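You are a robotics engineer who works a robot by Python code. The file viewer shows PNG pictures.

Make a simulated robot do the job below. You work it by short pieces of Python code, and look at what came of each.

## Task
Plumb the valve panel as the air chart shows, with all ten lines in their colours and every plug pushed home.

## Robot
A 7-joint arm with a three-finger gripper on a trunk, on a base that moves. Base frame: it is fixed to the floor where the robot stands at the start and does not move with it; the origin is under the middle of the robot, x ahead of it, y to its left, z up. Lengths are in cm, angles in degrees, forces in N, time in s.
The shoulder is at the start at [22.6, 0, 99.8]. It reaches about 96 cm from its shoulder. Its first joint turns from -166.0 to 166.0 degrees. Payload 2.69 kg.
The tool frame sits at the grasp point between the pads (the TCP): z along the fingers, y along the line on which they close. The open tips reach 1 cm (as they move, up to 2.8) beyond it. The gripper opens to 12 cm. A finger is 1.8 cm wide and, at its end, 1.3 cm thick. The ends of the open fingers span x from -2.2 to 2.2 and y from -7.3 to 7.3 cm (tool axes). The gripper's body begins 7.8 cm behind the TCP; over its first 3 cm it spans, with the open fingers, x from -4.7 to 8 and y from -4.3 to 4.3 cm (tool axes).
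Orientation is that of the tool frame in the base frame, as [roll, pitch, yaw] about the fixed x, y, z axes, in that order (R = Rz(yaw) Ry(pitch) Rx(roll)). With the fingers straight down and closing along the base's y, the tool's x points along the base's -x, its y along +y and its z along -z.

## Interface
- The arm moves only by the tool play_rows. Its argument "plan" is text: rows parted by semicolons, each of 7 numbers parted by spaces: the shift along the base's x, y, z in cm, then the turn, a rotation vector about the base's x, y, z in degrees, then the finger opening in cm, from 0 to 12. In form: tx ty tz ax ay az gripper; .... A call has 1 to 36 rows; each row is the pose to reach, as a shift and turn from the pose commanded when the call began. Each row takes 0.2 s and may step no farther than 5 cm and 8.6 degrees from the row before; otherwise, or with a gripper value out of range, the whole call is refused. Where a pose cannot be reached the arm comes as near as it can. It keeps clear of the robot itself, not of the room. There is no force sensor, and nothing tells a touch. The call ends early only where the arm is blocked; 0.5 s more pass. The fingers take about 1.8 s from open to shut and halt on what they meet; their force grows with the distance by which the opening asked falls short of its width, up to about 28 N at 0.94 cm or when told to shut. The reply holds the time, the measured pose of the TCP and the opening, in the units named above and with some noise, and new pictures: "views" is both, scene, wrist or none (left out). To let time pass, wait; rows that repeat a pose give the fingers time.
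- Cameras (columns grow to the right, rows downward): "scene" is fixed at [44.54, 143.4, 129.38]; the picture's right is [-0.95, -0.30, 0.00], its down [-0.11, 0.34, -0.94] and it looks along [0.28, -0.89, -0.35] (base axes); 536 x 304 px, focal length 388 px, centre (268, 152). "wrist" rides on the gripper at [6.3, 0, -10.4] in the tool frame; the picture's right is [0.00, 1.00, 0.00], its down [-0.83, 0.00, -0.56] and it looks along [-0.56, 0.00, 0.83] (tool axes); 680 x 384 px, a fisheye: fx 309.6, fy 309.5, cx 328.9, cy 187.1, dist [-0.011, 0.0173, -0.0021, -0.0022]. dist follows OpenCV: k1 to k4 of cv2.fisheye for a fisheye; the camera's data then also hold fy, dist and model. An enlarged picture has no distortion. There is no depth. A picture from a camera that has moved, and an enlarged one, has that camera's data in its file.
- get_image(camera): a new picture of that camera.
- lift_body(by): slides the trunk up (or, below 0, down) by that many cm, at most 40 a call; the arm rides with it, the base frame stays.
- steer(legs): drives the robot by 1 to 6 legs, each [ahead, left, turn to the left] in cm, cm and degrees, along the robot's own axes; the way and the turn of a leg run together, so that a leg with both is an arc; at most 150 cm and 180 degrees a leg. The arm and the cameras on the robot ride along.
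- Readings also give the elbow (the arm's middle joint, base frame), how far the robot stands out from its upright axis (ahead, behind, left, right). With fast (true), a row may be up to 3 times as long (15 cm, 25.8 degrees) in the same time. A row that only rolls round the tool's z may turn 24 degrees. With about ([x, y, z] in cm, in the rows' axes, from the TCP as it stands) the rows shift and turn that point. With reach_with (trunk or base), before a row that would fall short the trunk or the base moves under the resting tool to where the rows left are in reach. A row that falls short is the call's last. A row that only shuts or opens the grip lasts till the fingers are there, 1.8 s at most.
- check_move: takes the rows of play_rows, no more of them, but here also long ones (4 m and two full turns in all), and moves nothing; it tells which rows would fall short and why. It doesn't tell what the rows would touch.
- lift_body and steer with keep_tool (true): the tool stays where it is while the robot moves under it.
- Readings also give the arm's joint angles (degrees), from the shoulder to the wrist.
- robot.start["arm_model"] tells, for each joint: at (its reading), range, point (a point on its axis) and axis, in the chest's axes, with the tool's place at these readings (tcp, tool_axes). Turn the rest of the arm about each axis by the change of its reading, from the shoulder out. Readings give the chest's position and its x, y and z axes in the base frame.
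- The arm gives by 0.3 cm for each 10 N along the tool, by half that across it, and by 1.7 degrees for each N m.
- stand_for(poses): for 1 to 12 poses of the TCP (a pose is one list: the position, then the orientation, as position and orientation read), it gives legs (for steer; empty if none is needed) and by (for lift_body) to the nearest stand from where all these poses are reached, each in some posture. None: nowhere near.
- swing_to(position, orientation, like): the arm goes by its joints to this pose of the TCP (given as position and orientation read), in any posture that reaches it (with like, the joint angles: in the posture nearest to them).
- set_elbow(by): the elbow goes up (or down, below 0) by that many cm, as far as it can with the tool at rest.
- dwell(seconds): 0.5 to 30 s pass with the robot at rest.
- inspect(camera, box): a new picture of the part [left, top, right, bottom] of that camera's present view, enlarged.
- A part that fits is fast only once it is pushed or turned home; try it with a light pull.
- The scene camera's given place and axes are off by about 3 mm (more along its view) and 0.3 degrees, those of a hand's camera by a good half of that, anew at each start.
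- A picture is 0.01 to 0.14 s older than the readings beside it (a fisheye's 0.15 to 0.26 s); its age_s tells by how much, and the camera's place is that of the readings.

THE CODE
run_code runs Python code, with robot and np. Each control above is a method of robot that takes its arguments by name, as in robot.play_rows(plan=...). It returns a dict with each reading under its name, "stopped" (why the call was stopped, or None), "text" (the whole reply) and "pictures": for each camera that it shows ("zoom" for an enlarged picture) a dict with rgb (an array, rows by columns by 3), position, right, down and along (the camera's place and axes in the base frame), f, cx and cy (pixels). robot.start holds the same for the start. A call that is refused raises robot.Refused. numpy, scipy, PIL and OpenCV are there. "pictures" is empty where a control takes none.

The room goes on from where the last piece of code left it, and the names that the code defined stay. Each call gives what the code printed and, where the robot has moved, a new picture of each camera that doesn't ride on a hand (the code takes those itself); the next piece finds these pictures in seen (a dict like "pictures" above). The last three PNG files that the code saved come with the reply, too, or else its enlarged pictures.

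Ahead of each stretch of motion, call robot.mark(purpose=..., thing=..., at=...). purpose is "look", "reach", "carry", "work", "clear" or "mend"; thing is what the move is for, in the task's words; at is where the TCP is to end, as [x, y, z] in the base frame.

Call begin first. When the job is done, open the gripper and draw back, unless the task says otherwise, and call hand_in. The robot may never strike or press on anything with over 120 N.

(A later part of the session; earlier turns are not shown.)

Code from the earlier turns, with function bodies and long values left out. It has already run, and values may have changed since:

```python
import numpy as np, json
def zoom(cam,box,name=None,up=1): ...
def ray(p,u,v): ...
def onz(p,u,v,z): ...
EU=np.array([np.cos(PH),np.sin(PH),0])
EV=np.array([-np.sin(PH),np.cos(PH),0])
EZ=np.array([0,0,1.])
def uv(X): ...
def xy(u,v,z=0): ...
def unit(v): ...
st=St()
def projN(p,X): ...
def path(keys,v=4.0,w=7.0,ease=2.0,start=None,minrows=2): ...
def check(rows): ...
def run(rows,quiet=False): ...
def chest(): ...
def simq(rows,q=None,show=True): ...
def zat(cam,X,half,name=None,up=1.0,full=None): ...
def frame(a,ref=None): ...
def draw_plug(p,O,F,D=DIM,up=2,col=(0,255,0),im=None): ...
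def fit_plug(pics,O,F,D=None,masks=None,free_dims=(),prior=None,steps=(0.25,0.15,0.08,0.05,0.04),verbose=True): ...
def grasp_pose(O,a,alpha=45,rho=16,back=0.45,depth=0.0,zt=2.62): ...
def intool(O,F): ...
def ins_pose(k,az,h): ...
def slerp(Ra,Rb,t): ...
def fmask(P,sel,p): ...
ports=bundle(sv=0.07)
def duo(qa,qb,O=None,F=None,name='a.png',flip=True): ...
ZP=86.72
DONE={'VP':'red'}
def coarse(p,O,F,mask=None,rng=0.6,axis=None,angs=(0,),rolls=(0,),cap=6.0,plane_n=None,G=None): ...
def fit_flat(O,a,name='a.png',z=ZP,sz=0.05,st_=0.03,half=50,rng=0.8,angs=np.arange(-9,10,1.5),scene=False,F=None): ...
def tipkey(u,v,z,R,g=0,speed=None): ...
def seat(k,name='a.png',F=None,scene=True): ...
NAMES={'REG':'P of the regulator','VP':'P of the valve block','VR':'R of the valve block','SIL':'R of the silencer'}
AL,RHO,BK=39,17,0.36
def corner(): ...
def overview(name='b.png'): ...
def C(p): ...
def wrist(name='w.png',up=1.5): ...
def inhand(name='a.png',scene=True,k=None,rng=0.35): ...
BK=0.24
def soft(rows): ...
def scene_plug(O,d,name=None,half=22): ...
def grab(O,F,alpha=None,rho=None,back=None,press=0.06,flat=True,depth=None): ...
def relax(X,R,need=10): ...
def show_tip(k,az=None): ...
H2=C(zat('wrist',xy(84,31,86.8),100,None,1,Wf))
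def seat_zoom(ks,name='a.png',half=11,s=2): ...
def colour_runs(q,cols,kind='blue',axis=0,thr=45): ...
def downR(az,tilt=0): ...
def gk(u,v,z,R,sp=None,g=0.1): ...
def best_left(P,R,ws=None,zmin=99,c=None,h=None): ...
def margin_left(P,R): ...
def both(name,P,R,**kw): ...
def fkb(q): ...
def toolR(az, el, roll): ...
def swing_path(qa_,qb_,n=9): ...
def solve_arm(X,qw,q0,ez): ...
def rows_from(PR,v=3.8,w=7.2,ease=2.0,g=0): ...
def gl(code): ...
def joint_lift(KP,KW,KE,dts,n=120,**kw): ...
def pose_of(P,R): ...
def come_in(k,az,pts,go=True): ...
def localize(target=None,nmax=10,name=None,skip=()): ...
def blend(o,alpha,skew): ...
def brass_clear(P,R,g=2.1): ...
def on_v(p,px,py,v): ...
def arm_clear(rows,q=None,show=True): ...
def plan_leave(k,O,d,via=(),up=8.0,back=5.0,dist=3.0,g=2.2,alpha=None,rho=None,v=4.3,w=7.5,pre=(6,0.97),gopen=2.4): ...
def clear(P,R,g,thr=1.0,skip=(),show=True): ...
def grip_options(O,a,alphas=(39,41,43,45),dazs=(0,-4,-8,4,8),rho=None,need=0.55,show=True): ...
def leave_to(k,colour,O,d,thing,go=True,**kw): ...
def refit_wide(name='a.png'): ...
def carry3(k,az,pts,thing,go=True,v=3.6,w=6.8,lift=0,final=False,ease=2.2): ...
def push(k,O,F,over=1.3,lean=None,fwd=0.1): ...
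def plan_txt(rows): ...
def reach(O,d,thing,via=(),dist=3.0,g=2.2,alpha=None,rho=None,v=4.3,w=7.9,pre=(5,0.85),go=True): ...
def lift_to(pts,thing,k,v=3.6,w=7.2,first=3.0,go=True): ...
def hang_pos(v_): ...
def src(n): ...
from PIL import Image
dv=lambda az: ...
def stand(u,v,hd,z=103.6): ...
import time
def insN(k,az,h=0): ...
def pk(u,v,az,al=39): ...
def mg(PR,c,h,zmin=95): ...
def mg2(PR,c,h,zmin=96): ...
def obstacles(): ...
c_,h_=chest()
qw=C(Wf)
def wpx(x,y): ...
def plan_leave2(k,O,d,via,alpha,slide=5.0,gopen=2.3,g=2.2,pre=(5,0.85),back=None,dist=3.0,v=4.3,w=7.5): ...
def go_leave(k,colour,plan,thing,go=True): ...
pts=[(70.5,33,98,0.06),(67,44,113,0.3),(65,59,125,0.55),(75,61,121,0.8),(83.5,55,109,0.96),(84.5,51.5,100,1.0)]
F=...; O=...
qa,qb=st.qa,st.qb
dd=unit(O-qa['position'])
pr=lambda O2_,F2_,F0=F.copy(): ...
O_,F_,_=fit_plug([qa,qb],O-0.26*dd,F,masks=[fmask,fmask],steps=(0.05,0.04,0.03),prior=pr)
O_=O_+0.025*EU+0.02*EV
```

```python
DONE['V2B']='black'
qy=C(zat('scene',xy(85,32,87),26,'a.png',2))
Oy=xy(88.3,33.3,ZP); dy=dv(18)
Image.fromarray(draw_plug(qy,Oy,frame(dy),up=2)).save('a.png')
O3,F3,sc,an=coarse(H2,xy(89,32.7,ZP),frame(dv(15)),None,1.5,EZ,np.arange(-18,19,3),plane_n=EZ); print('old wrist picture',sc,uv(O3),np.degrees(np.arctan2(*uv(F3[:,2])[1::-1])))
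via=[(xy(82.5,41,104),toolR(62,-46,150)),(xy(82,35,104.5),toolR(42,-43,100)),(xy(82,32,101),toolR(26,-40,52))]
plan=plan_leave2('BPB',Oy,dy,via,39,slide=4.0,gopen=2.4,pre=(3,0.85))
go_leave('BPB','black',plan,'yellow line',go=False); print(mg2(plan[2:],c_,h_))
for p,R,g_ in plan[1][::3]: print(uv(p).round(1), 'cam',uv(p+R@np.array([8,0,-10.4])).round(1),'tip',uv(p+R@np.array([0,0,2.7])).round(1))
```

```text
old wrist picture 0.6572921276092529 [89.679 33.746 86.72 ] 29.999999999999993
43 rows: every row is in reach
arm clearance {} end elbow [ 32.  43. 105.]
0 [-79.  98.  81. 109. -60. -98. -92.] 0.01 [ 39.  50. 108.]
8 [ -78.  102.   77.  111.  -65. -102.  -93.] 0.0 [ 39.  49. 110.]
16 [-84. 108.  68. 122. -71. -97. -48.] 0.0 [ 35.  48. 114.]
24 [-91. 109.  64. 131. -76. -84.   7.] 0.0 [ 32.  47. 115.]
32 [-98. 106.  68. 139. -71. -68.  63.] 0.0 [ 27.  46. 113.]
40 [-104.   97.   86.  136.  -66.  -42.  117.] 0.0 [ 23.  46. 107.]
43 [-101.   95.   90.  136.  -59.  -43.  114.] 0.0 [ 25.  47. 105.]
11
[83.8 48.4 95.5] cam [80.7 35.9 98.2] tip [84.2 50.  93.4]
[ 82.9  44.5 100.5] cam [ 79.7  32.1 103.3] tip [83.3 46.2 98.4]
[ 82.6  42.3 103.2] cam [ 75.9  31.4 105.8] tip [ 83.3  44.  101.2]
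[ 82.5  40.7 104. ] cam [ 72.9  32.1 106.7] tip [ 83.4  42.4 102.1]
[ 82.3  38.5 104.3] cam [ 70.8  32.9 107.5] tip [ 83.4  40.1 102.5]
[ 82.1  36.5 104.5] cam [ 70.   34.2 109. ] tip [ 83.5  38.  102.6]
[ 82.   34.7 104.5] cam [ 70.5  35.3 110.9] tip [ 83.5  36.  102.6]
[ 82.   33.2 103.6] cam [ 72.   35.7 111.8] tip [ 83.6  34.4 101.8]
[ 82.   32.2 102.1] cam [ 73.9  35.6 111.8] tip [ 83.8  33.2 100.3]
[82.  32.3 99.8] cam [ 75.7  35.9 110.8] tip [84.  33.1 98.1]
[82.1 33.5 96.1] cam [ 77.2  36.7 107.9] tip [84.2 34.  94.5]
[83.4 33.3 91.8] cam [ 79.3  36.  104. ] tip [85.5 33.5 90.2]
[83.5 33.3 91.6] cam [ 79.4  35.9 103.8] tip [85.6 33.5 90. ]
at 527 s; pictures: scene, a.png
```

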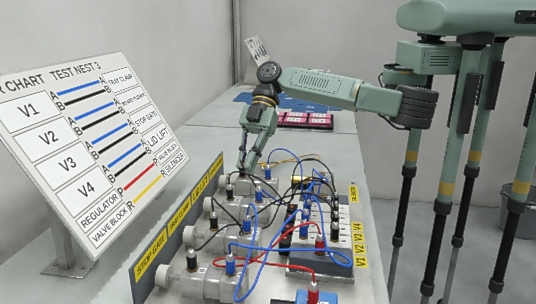

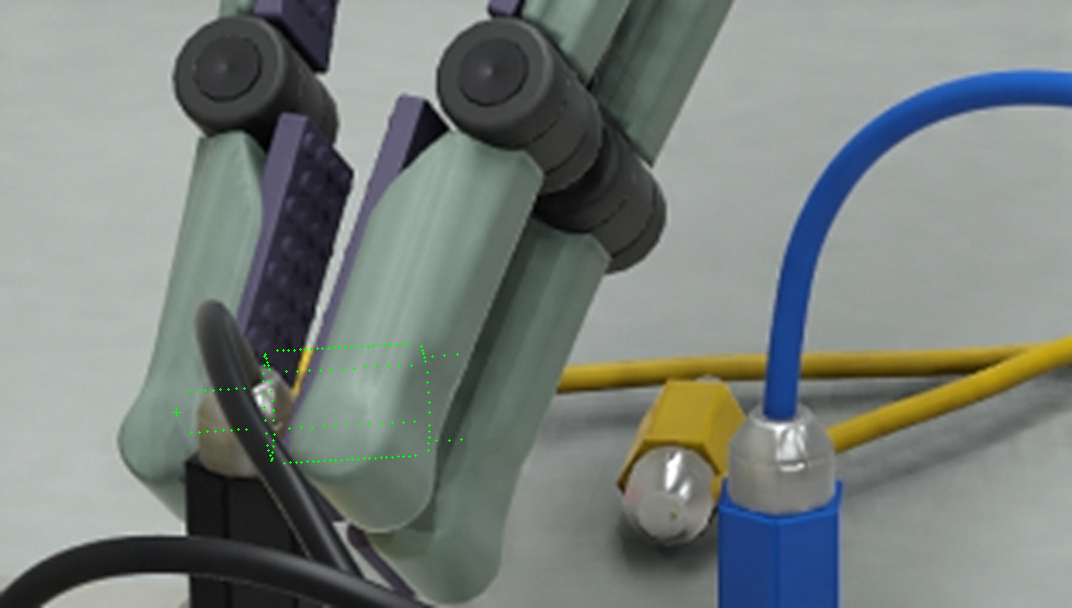

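```python
cp=lambda x,y:((x-680+196)/2,y/2)
pt=onz(qb,*cp(920,302),ZP); pc=onz(qb,*cp(1185,275),ZP); print(uv(pt),uv(pc),np.linalg.norm(pt-pc),np.degrees(np.arctan2(*uv(pt-pc)[1::-1])))
dy=unit(pt-pc); Oy=pt-1.3*dy
Image.fromarray(draw_plug(qb,Oy,frame(dy),up=2)).save('a.png'); print(uv(Oy))
```

```text
[89.65  33.841 86.72 ] [85.364 31.851 86.72 ] 4.724985782868394 24.90917827689707
[88.471 33.294 86.72 ]
at 527 s; pictures: a.png
```

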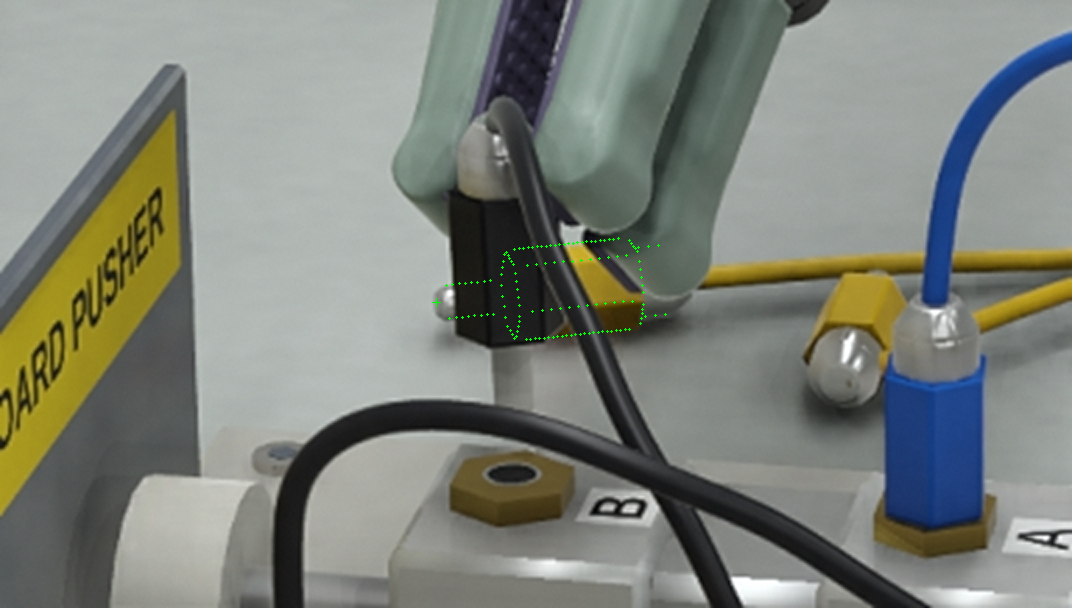

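```python
via=[(xy(83.2,41,104),toolR(64,-46,150)),(xy(84,35,104),toolR(46,-43,100)),(xy(83.5,32,100.5),toolR(32,-40,52))]
plan=plan_leave2('BPB',Oy,dy,via,39,slide=4.0,gopen=2.4,pre=(3,0.85)); print('pick margin',mg2(plan[2:],c_,h_))
if go_leave('BPB','black',plan,'yellow line'):
    O,F=fit_flat(Oy,dy,rng=1.2,angs=np.arange(-14,15,2)); overview('b.png')
```

```text
pick margin 8
43 rows: every row is in reach
arm clearance {} end elbow [ 34.  43. 109.]
t 528.8 pos [75.69 60.48 94.85] err [-0.044 -0.229 -0.194] rot err [-0.041  0.148 -0.001] gap 2.39 
  q [-78.8  99.7  80.5 109.1 -61.9 -98.8 -91.5] elbow [38.49, 49.51, 108.36] stopped None
t 533.2 pos [ 77.76  46.75 103.87] err [-0.111 -0.057 -0.104] rot err [ 0.123 -0.044 -0.09 ] gap 2.22 
  q [-84.8 108.3  66.6 128.4 -72.3 -88.9   2.2] elbow [34.96, 47.74, 114.6] stopped None
t 536.8 pos [77.91 44.66 91.44] err [ 0.005 -0.132 -0.178] rot err [-0.158 -0.207  0.01 ] gap 2.22 
  q [-101.5  100.2   86.8  139.8  -55.9  -47.1  100. ] elbow [24.88, 46.35, 108.83] stopped None
fit O [82.681 45.915 86.761] axis [ 0.835  0.551 -0.   ] q [(64, 88, 0.003)] {}
score 0.64 (np.int64(0), 0) uv [88.583 33.128 86.761] az 24.9 moved [ 0.136 -0.148  0.041]
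at 537 s; pictures: scene, a.png, b.png
```

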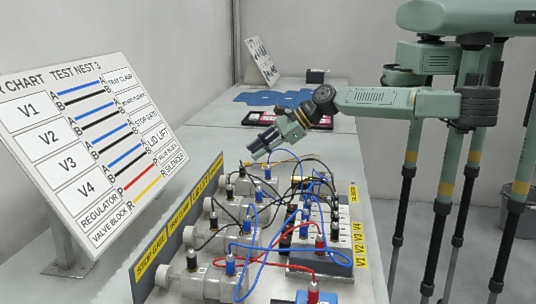

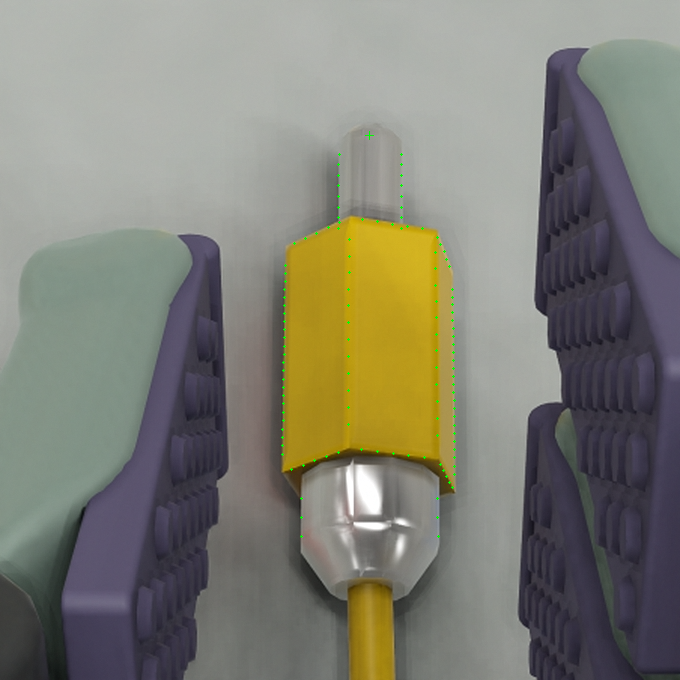

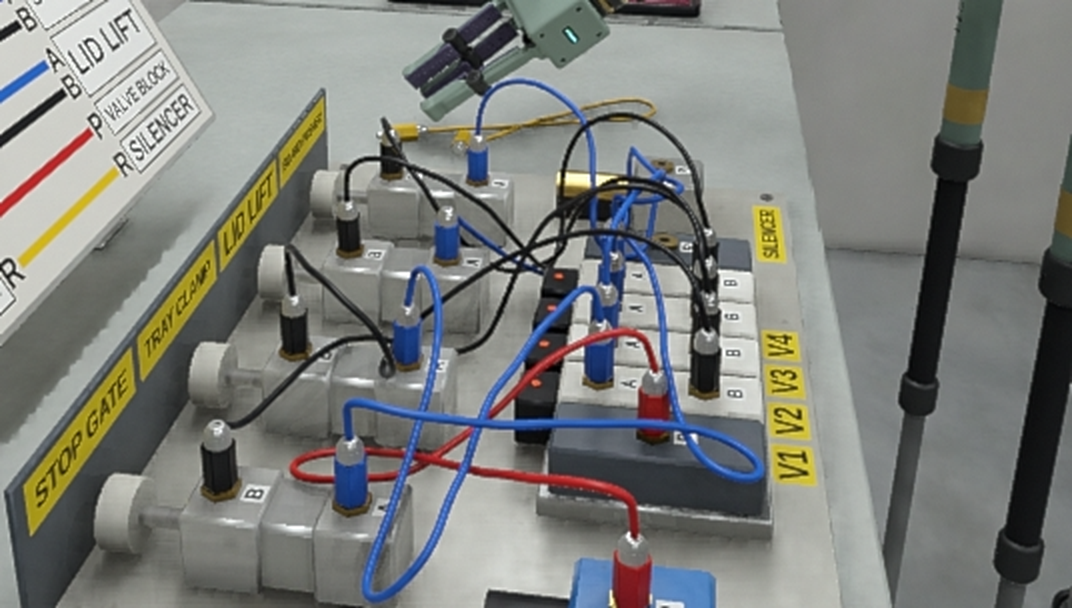

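```python
ok=grab(O,F,back=0.27); print(ok, st.gap)
qv=C(zoom('scene',[285,158,365,203],'b.png',2))
print({k:(projN(qv,ports[k])*2).round() for k in ('VR','SIL')})
```

```text
clearance {}
to [79.459 44.625 89.005] depth -0.04 bias [ 0.015 -0.179 -0.043]
t 539.0 pos [79.39 44.69 89.08] err [-0.054 -0.114  0.033] rot err [-0.197 -0.261  0.161] gap 1.41 
  q [-98.1  97.1  90.7 138.3 -49.9 -48.3  98. ] elbow [26.72, 47.48, 106.48] stopped None
wrist score 0.61 (np.float64(-1.5), 5)
in tool: front [0.315 0.107 3.994] alpha 38.9 skew 0.7 roll 28.5
in tool: front [0.315 0.107 3.994] alpha 38.9 skew 0.7 roll 28.5
leading fingertip below the hex face by 0.31
True 1.41
{'VR': array([506., 505.]), 'SIL': array([496., 208.])}
at 539 s; pictures: scene, a.png, b.png
```

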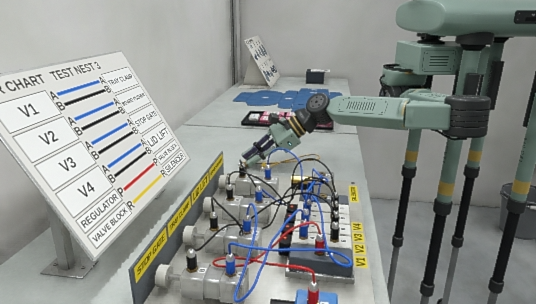

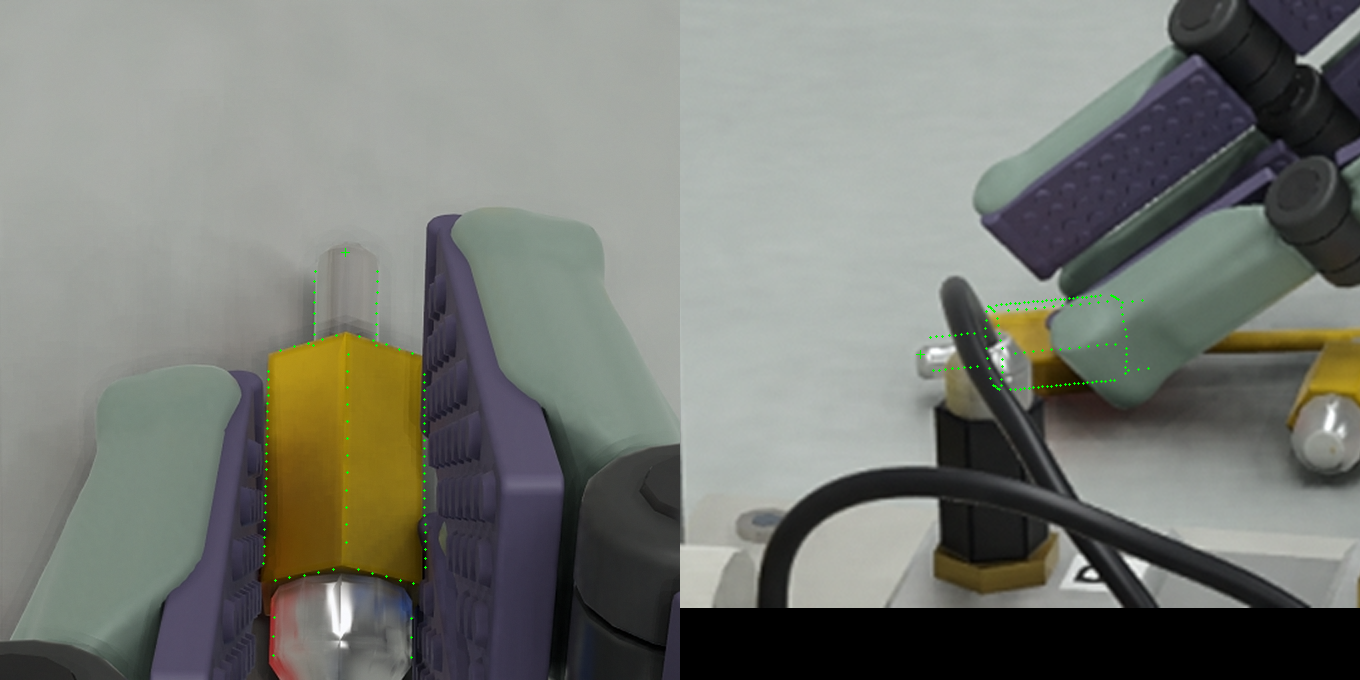

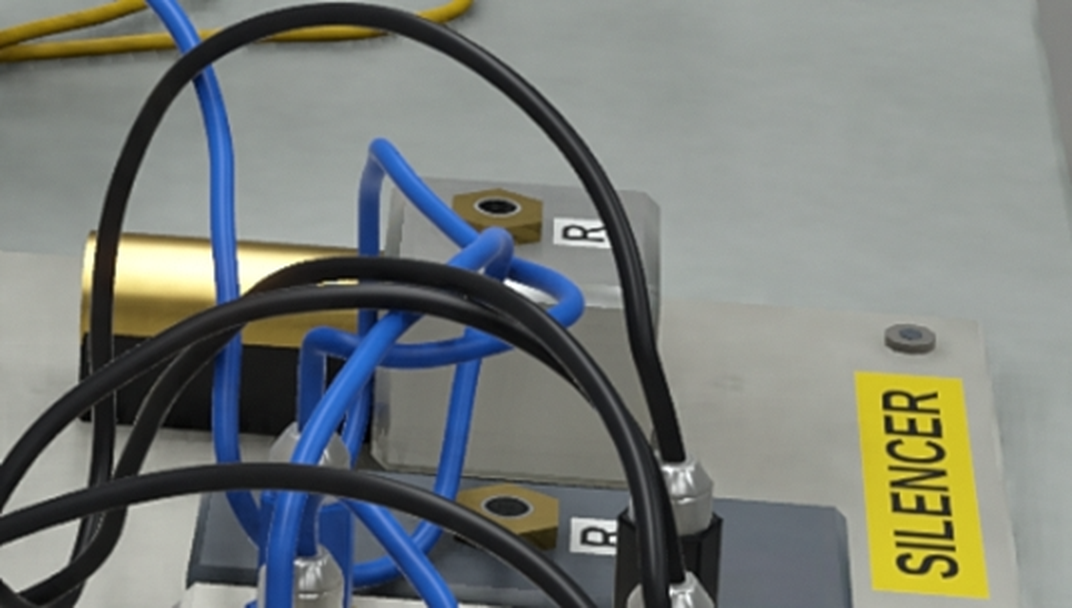

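```python
def tri2(pw,ps):
    ps=np.array(ps,float); T=np.r_[0,np.cumsum(np.linalg.norm(np.diff(ps,axis=0),axis=1))]; tt=np.linspace(0,T[-1],200)
    S_=np.stack([np.interp(tt,T,ps[:,0]),np.interp(tt,T,ps[:,1])],1)
    for (x,y) in pw:
        o,dd=ray(qw,*wpx(x,y)); c=[]
        for px in S_:
            o2,d2_=ray(qv,px[0]/2,px[1]/2); n=np.cross(dd,d2_); c.append(((o2-o)@n/np.linalg.norm(n),np.cross(o2-o,d2_)@n/(n@n)))
        c=np.array(c); idx=[i for i in range(199) if c[i,0]*c[i+1,0]<=0] or [int(np.abs(c[:,0]).argmin())]
        print((x,y),[(uv(o+c[i,1]*dd).round(1).tolist(),round(abs(c[i,0]),2)) for i in idx])
print('V4A'); tri2([(930,302),(965,322),(1000,335),(1050,350),(1100,367),(1135,380),(1180,370),(1210,410)],[(310,420),(315,340),(360,352),(430,356),(520,340),(572,308),(550,275),(480,245),(420,190),(380,148),(370,200),(365,350)])
print('V2A'); tri2([(800,265),(900,268),(950,280),(1000,297),(1050,320),(1085,340),(1112,362),(1100,400),(1060,440)],[(285,600),(285,490),(320,410),(380,330),(450,268),(495,238),(500,260),(465,360),(448,490),(410,560),(355,575)])
Image.fromarray(qw['rgb'][::-1,::-1][100:290,400:660].copy()).resize((1300,950),Image.LANCZOS).save('a.png')
```

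```text
V4A
(930, 302) [([67.9, 63.7, 96.2], np.float64(0.01)), ([67.3, 63.9, 96.3], np.float64(0.0)), ([67.2, 64.0, 96.3], np.float64(0.0))]
(965, 322) [([68.0, 62.3, 95.6], np.float64(0.0)), ([67.7, 62.4, 95.7], np.float64(0.0)), ([66.5, 63.0, 95.9], np.float64(0.0)), ([67.2, 62.6, 95.8], np.float64(0.05))]
(1000, 335) [([65.5, 62.1, 95.7], np.float64(0.02)), ([67.2, 61.2, 95.4], np.float64(0.03))]
(1050, 350) [([64.6, 60.8, 95.5], np.float64(0.02)), ([67.3, 59.1, 95.0], np.float64(0.02))]
(1100, 367) [([64.2, 59.1, 95.2], np.float64(0.01)), ([67.4, 56.6, 94.5], np.float64(0.06))]
(1135, 380) [([64.4, 57.3, 94.8], np.float64(0.01)), ([67.5, 54.7, 94.1], np.float64(0.0))]
(1180, 370) [([67.2, 52.6, 94.6], np.float64(0.02)), ([67.4, 52.3, 94.6], np.float64(0.02))]
(1210, 410) [([66.5, 50.9, 93.3], np.float64(0.02)), ([67.6, 49.7, 92.9], np.float64(0.02))]
V2A
(800, 265) [([67.7, 68.2, 97.2], np.float64(0.0)), ([65.7, 68.5, 97.3], np.float64(0.02))]
(900, 268) [([66.9, 65.2, 97.4], np.float64(0.0)), ([65.6, 65.6, 97.5], np.float64(0.0))]
(950, 280) [([66.4, 63.6, 97.2], np.float64(0.0)), ([65.4, 64.1, 97.2], np.float64(0.04))]
(1000, 297) [([66.1, 62.0, 96.8], np.float64(0.04)), ([65.3, 62.4, 96.9], np.float64(0.05))]
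(1050, 320) [([65.9, 60.2, 96.3], np.float64(0.02)), ([65.3, 60.5, 96.3], np.float64(0.04))]
(1085, 340) [([65.7, 58.7, 95.7], np.float64(0.0)), ([65.3, 59.1, 95.8], np.float64(0.05))]
(1112, 362) [([65.9, 57.3, 95.0], np.float64(0.03)), ([65.3, 57.8, 95.2], np.float64(0.06))]
(1100, 400) [([67.2, 56.5, 93.3], np.float64(0.05)), ([65.6, 57.7, 93.8], np.float64(0.06))]
(1060, 440) [([68.3, 57.2, 91.3], np.float64(0.02)), ([65.8, 59.0, 92.2], np.float64(0.06))]
at 539 s; pictures: a.png
```

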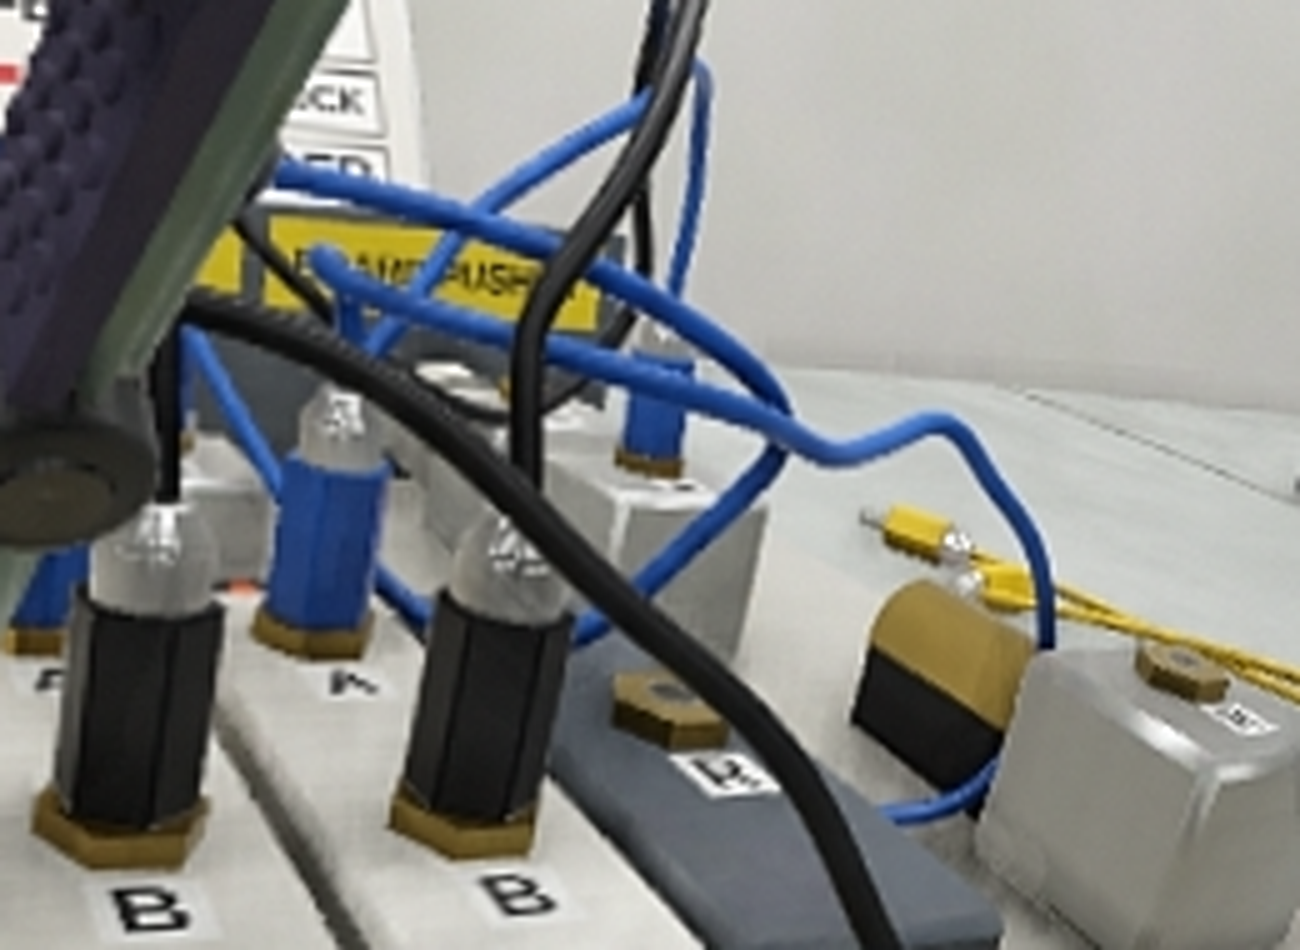

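```python
DONE['BPB']='black'; c_,h_=chest()
pts=[(88.5,32,100,toolR(20,-30,45)),(87,29.5,116,toolR(14,-15,85)),(85,27.5,130,toolR(8,-3,125),2.8),(82.5,26.5,134.5,toolR(3,-2,150),1.6)]
if lift_to(pts,'yellow line','VR'):
    time.sleep(1.0)
    Wf=wrist(None); Image.fromarray(Wf['rgb']).save('a.png')
    print('held',uv(st.T+st.R@st.o))
```

```text
24 rows: every row is in reach
arm clearance {} end elbow [ 42.  44. 108.]
t 544.1 pos [ 73.71  37.31 134.77] err [-0.086 -0.105 -0.089] rot err [ 0.186 -0.156  0.043] gap 1.41 
  q [-81.7  93.4  23.4 125.6 -76.7 -72.8 -11. ] elbow [34.75, 49.56, 107.85] stopped None
held [ 82.617  26.297 134.378]
at 545 s; pictures: scene, a.png
```

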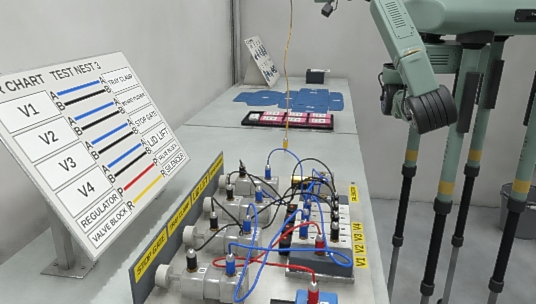

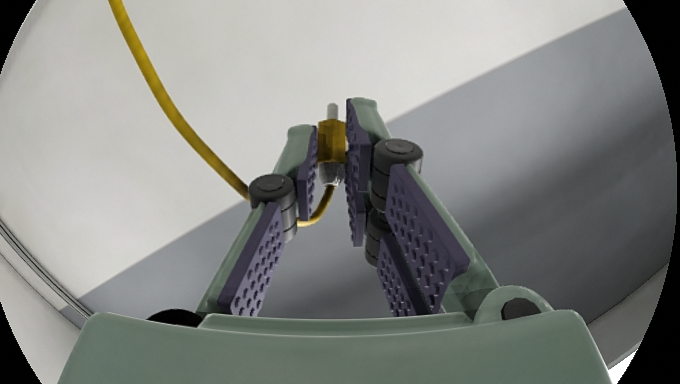

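```python
q=C(zoom('scene',[235,110,355,178],'b.png',2))
```

```text
at 547 s; pictures: b.png
```

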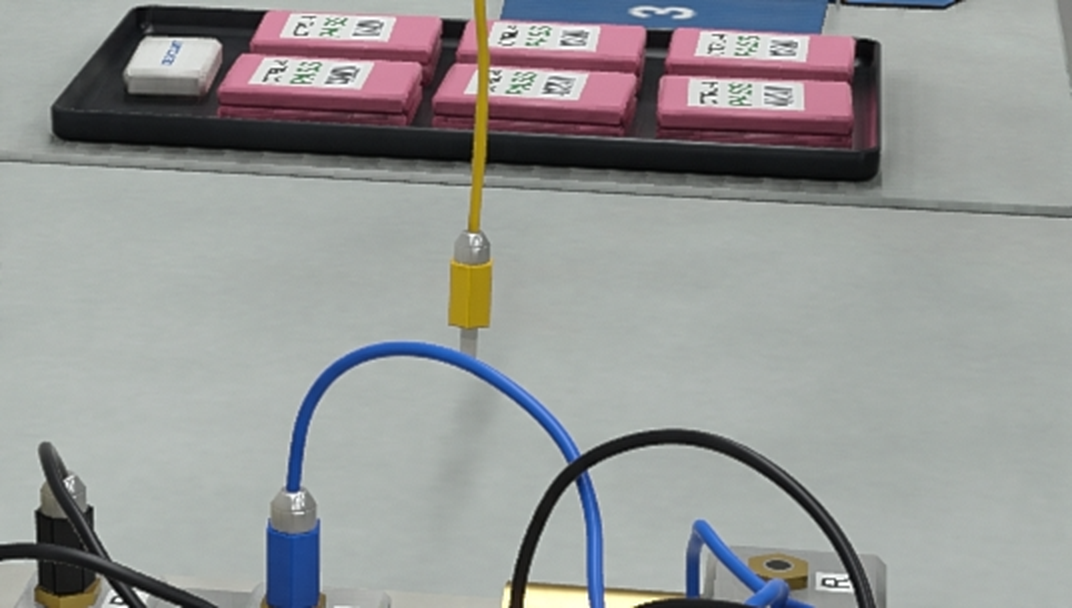

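```python
print('hanging tip',uv(on_v(q,468/2,358/2,22.3)),'shadow',uv(onz(q,468/2,385/2,86)))
for az in (0,12,25):
    print(az,mg2(ins_pose('VR',az,0),c_,h_,90)); clear(*ins_pose('VR',az,0),2.3,thr=1.8)
p_=uv(ports['VR'])
pts=[(82,28.5,132.5,0.03,1.4),(80.5,34,126.5,0.15,2.3),(75,42,118,0.42),(66,50.5,107,0.8),(60.2,56.3,97.8,1.0),(61.0,58.0,94.0,1.0,1.7),(p_[0],p_[1],p_[2]+2.3,1.0,1.0)]
az=12
R0_=st.CR; Th,Rh=ins_pose('VR',az,2.3)
keys=[tipkey(*p[:3],relax(xy(*p[:3]),slerp(R0_,Rh,p[3])) if p[3]<1 else Rh,speed=p[4] if len(p)>4 else None) for p in pts]
rows=soft(path(keys,v=3.6,w=6.8,ease=2.2)); ok=check(rows); A=arm_clear(rows); simq(rows)
for p,R,g_ in rows[::2]: print(uv(p+R@st.o).round(1),uv(R@st.f[:,2]).round(2),clear(p,R,1.45,thr=1.2,show=False))
```

```text
hanging tip [76.56  22.3   87.937] shadow [76.786 19.833 86.   ]
0 34
clearance {'finger/block': 0.2, 'finger/nutVR': 0.76, 'finger/plugV4A': 1.58, 'finger/nutV4B': 1.06, 'finger/plugV4B': 1.17, 'knuckle/plugV4B': 1.49}
12 36
clearance {'finger/block': 0.2, 'finger/nutVR': 0.86, 'finger/nutV4B': 1.48, 'finger/plugV4B': 1.44}
25 34
clearance {'finger/block': 0.2, 'finger/nutVR': 0.96, 'finger/plugV4B': 1.55}
29 rows: every row is in reach
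arm clearance {} end elbow [28. 39. 90.]
0 [-82.  93.  23. 125. -77. -73. -11.] 0.0 [ 35.  50. 108.]
5 [-87.  84.  25. 127. -81. -75.  -6.] 0.0 [ 31.  49. 102.]
10 [-98.  76.  28. 122. -90. -88.  -0.] 0.0 [25. 47. 96.]
15 [-108.   71.   36.  112.  -93. -102.    6.] 0.0 [20. 43. 94.]
20 [-111.   64.   43.  107.  -85. -102.   14.] 0.0 [20. 42. 89.]
25 [-107.   65.   44.  105.  -83. -100.   13.] 0.0 [22. 43. 90.]
28 [-106.   65.   44.  105.  -83. -100.   13.] 0.0 [22. 43. 90.]
[ 82.4  26.8 134.2] [ 0.74  0.36 -0.57] {}
[ 82.   28.5 132.5] [ 0.72  0.36 -0.59] {}
[ 81.3  31.6 129.1] [ 0.69  0.36 -0.63] {}
[ 80.   35.  125.4] [ 0.63  0.34 -0.7 ] {}
[ 76.9  39.6 120.6] [ 0.52  0.31 -0.8 ] {}
[ 73.3  43.8 115.8] [ 0.4   0.25 -0.88] {}
[ 69.2  47.6 111. ] [ 0.26  0.18 -0.95] {}
[ 65.2  51.2 106. ] [ 0.14  0.1  -0.99] {}
[ 61.4  54.5 100.9] [ 0.03  0.03 -1.  ] {}
[60.3 56.9 96.5] [-0. -0. -1.] {}
[61.2 58.2 94. ] [-0. -0. -1.] {}
[62.9 58.8 93.8] [-0. -0. -1.] {}
[64.6 58.9 93.7] [-0. -0. -1.] {}
[64.9 58.9 93.7] [-0. -0. -1.] {}
[64.9 58.9 93.7] [-0. -0. -1.] {}
at 549 s; pictures: scene
```

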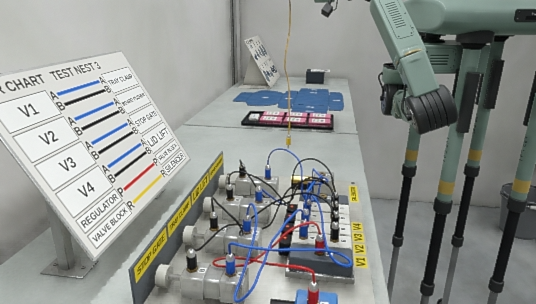

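```python
if ok:
    robot.mark(purpose='carry',thing='yellow line to port '+NAMES['VR'],at=[float(x) for x in Th]); run(rows)
    O,F=inhand(k='VR'); corner(); show_tip('VR'); overview('c.png')
```

```text
t 555.0 pos [53.33 66.96 96.98] err [-0.024 -0.068 -0.059] rot err [0.009 0.11  0.145] gap 1.41 
  q [-110.6   69.1   50.1  105.   -86.7  -94.8   12.6] elbow [20.08, 42.33, 91.84] stopped None
localize {'VR': (0.001, 0.51), 'SIL': (0.012, 0.5)} 
  shift uv [ 0.228  0.048 -0.139] turn [-0.019  0.025  0.066]
wrist score 0.66 (np.float64(0.0), -5)
in tool: front [0.326 0.131 3.987] alpha 38.7 skew 1.0 roll 31.1
wrist only: tip-hole [ 0.031 -0.037  0.808]
scene score 0.46 slide -0.05 tip 0.0 weight 45.1
fit O [55.447 67.827 93.587] axis [ 0.021  0.022 -1.   ] q [(45, 72, 0.007), (13, 88, 0.008)] {}
in tool: front [0.331 0.128 3.923] alpha 37.2 skew 1.5 roll 30.0
tip-hole [ 0.02  -0.031  0.856] tilt [1.375 1.092]
leading fingertip below the hex face by 0.31
at 555 s; pictures: scene, a.png, b.png, c.png
```

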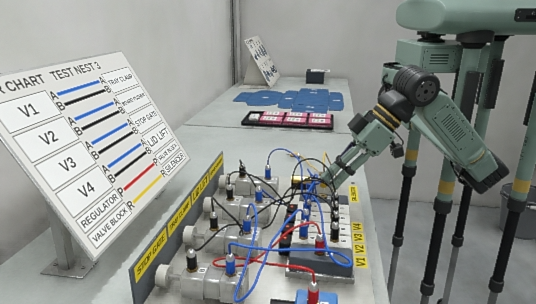

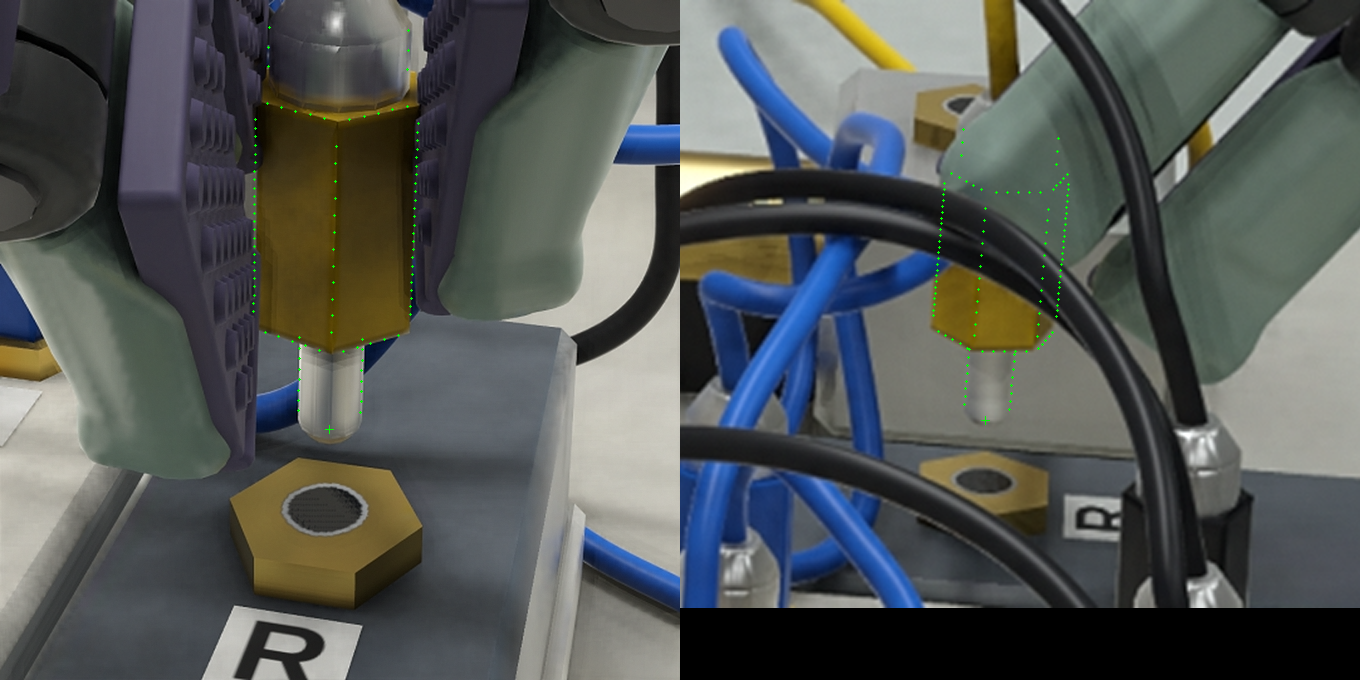

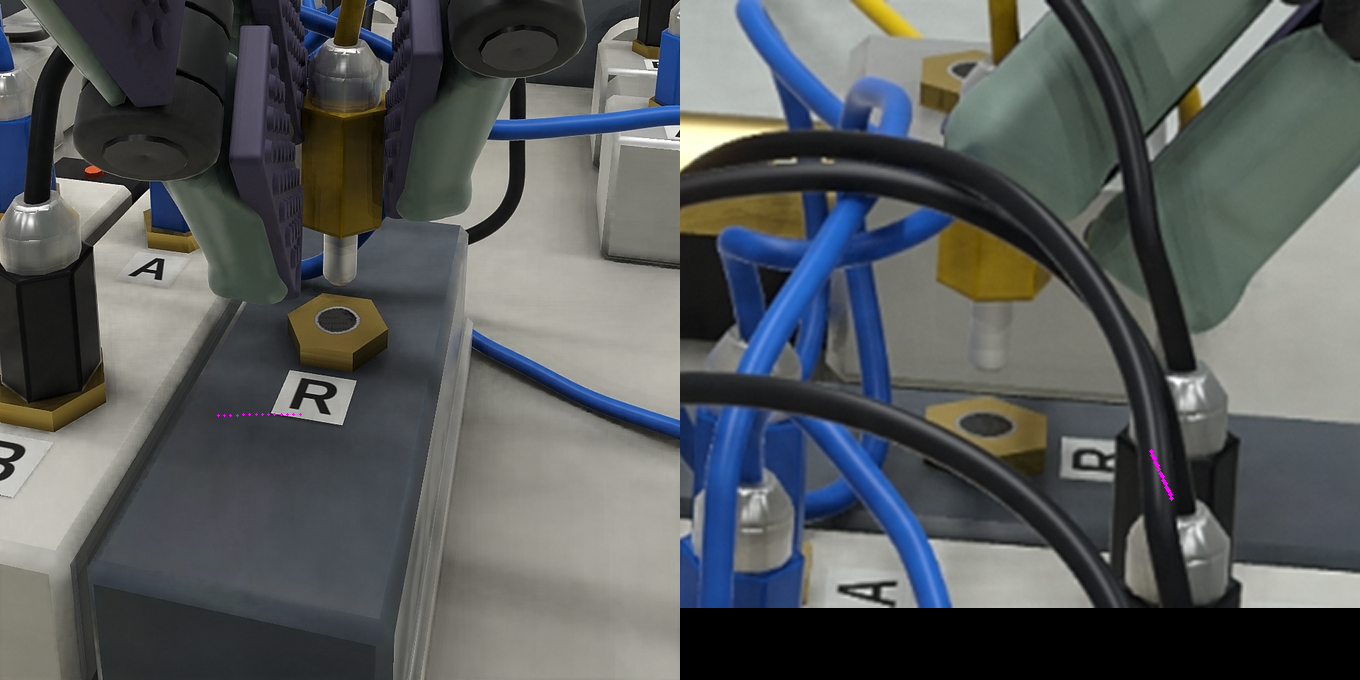

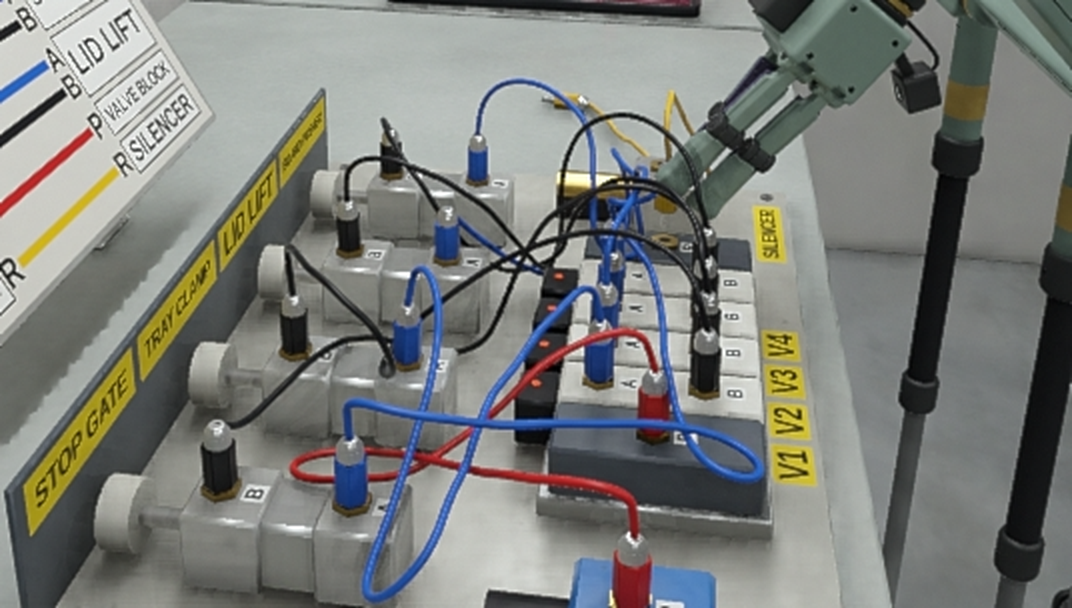

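```python
push('VR',O,F,lean=1.5)
seat('VR','a.png'); seat_zoom(['VR','LLB','BPA'],'b.png')
q=C(zoom('scene',[255,130,355,187],'c.png',2))
```

```text
t 557.7 pos [53.21 67.06 94.69] err [-0.379 -0.154  0.992] rot err [ 1.011 -1.626  0.226] gap 1.41 
  q [-111.2   67.9   52.4  105.1  -85.5  -94.1   13.1] elbow [19.92, 42.23, 90.78] stopped None
front by hand [-0.157 -0.031  0.115]
scene gap -0.09 score 0.64 roll -4
at 558 s; pictures: scene, a.png, b.png, c.png
```

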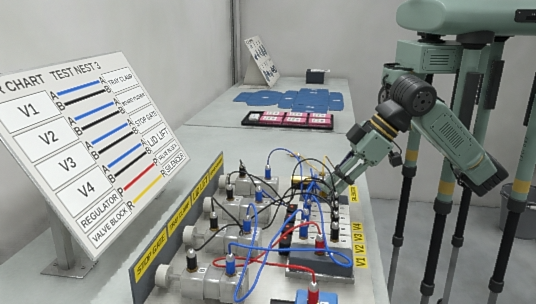

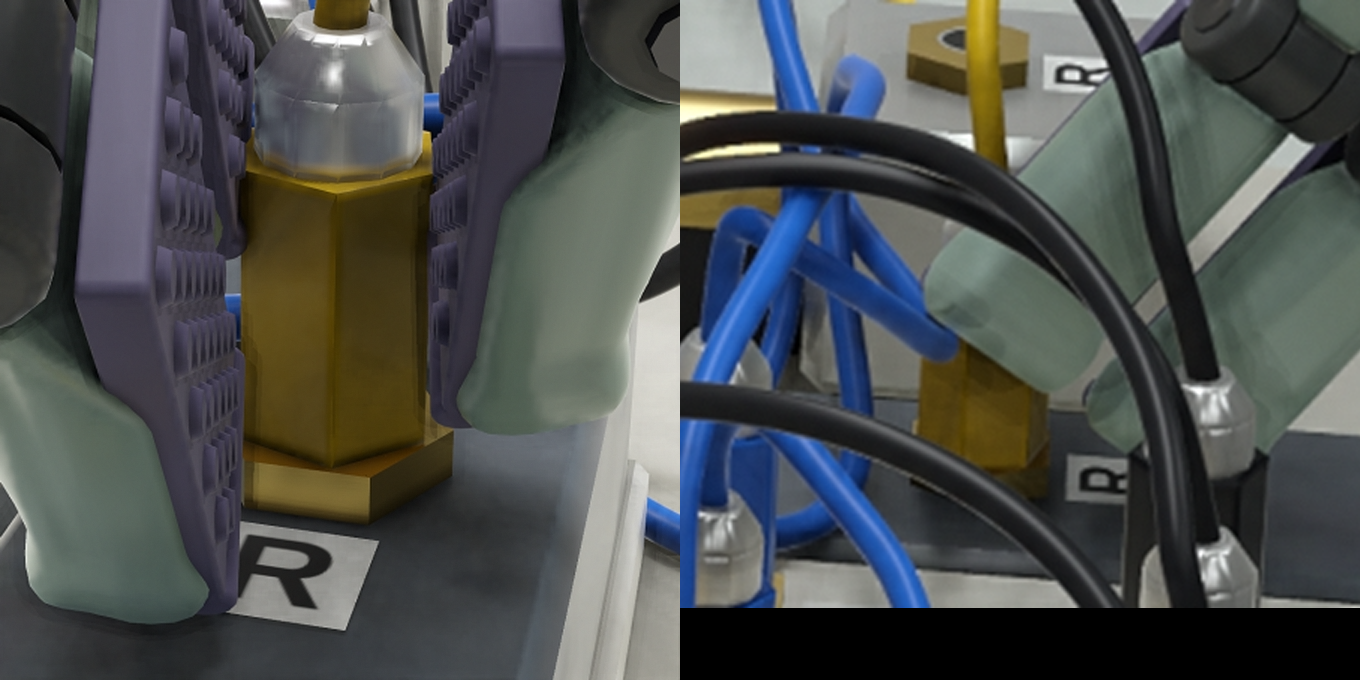

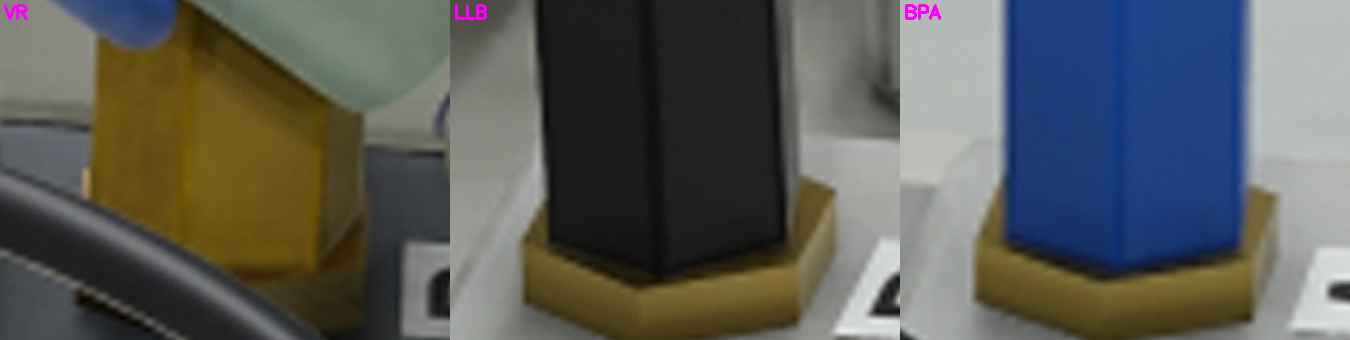

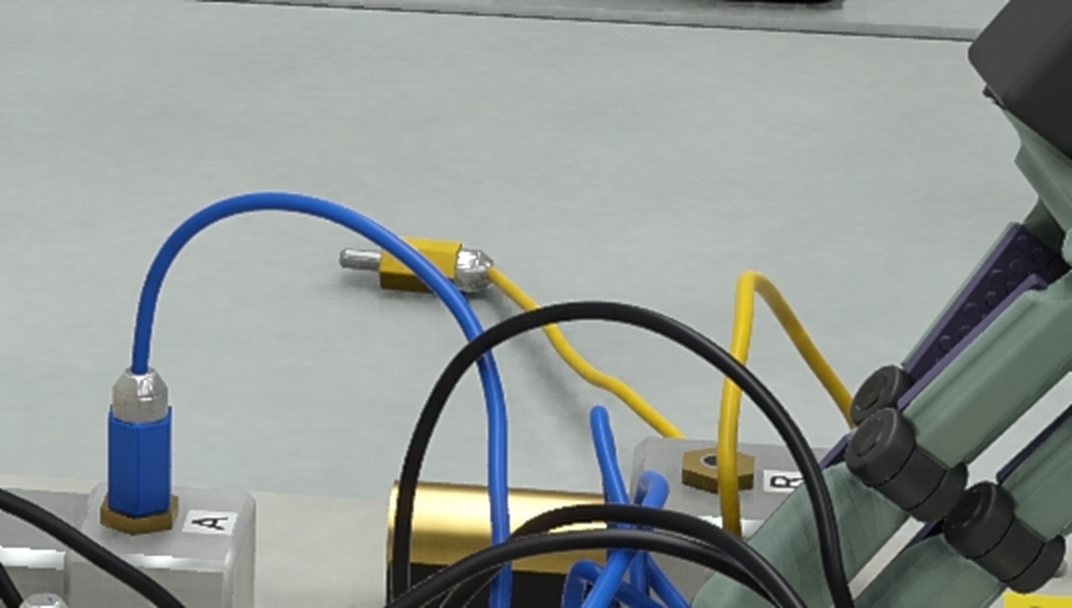

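```python
pt=onz(q,341/2,258/2,ZP); pc=onz(q,492/2,272/2,ZP); print(uv(pt),uv(pc),np.linalg.norm(pt-pc))
dy=unit(pt-pc); O2,d2=scene_plug(pt-1.3*dy,dy,'a.png')
for al in (39,44,48):
    Tg,Rg=grasp_pose(O2,d2,alpha=al,rho=RHO,back=BK); both('alpha %d'%al,Tg,Rg,zmin=92)
for az in (0,15,30): both('SIL %d'%az,*insN('SIL',az),zmin=88)
```

```text
[76.694 22.76  86.72 ] [72.252 23.155 86.72 ] 4.459065156214622
scene score 0.67 (np.int64(0), 0) uv [75.424 22.879 86.72 ] az -5.1
alpha 39        +1: none   -1: none
alpha 44        +1: none   -1: none
alpha 48        +1:   0 [-116   78   78  147   84   62  -21] ez 95   -1:   0 [-116   78   78  147  -96  -62  159] ez 95
SIL 0           +1:  17 [-133  104   80  121   55   56 -155] ez 111   -1:  25 [-122   73   61  121 -102  -86   12] ez 93
SIL 15          +1:   0 [-138  117   83  129   56   40 -171] ez 118   -1:  17 [-120   66   56  129  -89  -92   -7] ez 89
SIL 30          +1:  11 [-118   66   55  136  101   95  154] ez 89   -1:  11 [-118   66   55  136  -79  -95  -26] ez 89
at 558 s; pictures: a.png
```

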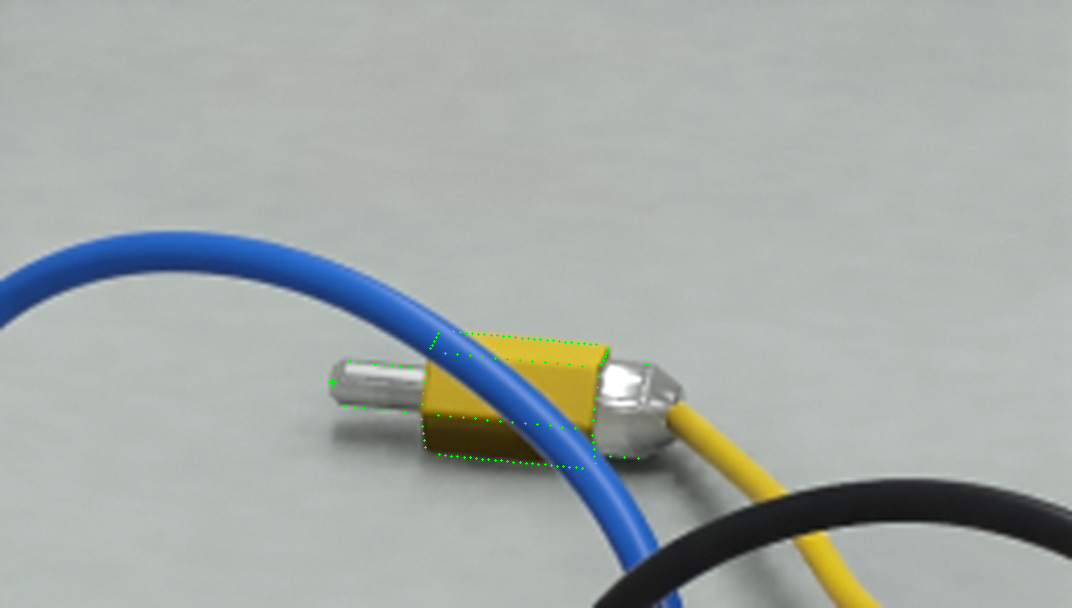

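```python
PK=grasp_pose(O2,d2,alpha=39,rho=RHO,back=BK); PKh=(PK[0]+10*EZ,PK[1])
for (u_,v_,hd) in ((12,4,11),(9,4,11),(6,4,11),(12,-2,11),(9,-2,11),(12,0,20),(9,2,20),(9,4,25),(14,-4,15)):
    c,h=stand(u_,v_,hd); b_=best_left(*PK,c=c,h=h,zmin=92)
    print(u_,v_,hd,'pick',None if b_ is None else (int(b_[0]),np.round(b_[1]).astype(int),int(b_[2][2])),'above',mg2(PKh,c,h,92),'SIL',[mg2(insN('SIL',a),c,h,88) for a in (0,15,30)])
```

```text
12 4 11 pick (3, array([-107,   75,   86,  143,  -79,  -51,  152]), 94) above 6 SIL [28, 20, 15]
9 4 11 pick (7, array([-101,   76,   86,  139,  -76,  -51,  149]), 94) above 10 SIL [30, 23, 17]
6 4 11 pick (11, array([-96,  76,  85, 135, -74, -51, 147]), 95) above 13 SIL [32, 25, 20]
12 -2 11 pick (6, array([-107,  117,  103,  135, -134,  -11, -165]), 119) above 12 SIL [37, 31, 24]
9 -2 11 pick (9, array([-105,   83,   88,  132,  -89,  -44,  163]), 99) above 13 SIL [37, 33, 27]
12 0 20 pick (5, array([-97,  76,  86, 141, -79, -51, 152]), 94) above 8 SIL [29, 22, 16]
9 2 20 pick (7, array([-89,  76,  86, 140, -73, -52, 145]), 94) above 9 SIL [28, 21, 16]
9 4 25 pick (4, array([-79,  76,  86, 143, -66, -54, 136]), 94) above 6 SIL [22, 16, 12]
14 -4 15 pick (6, array([-106,  117,  103,  136, -141,  -12, -157]), 119) above 10 SIL [36, 31, 24]
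at 558 s; pictures: none, as the robot has not moved
```

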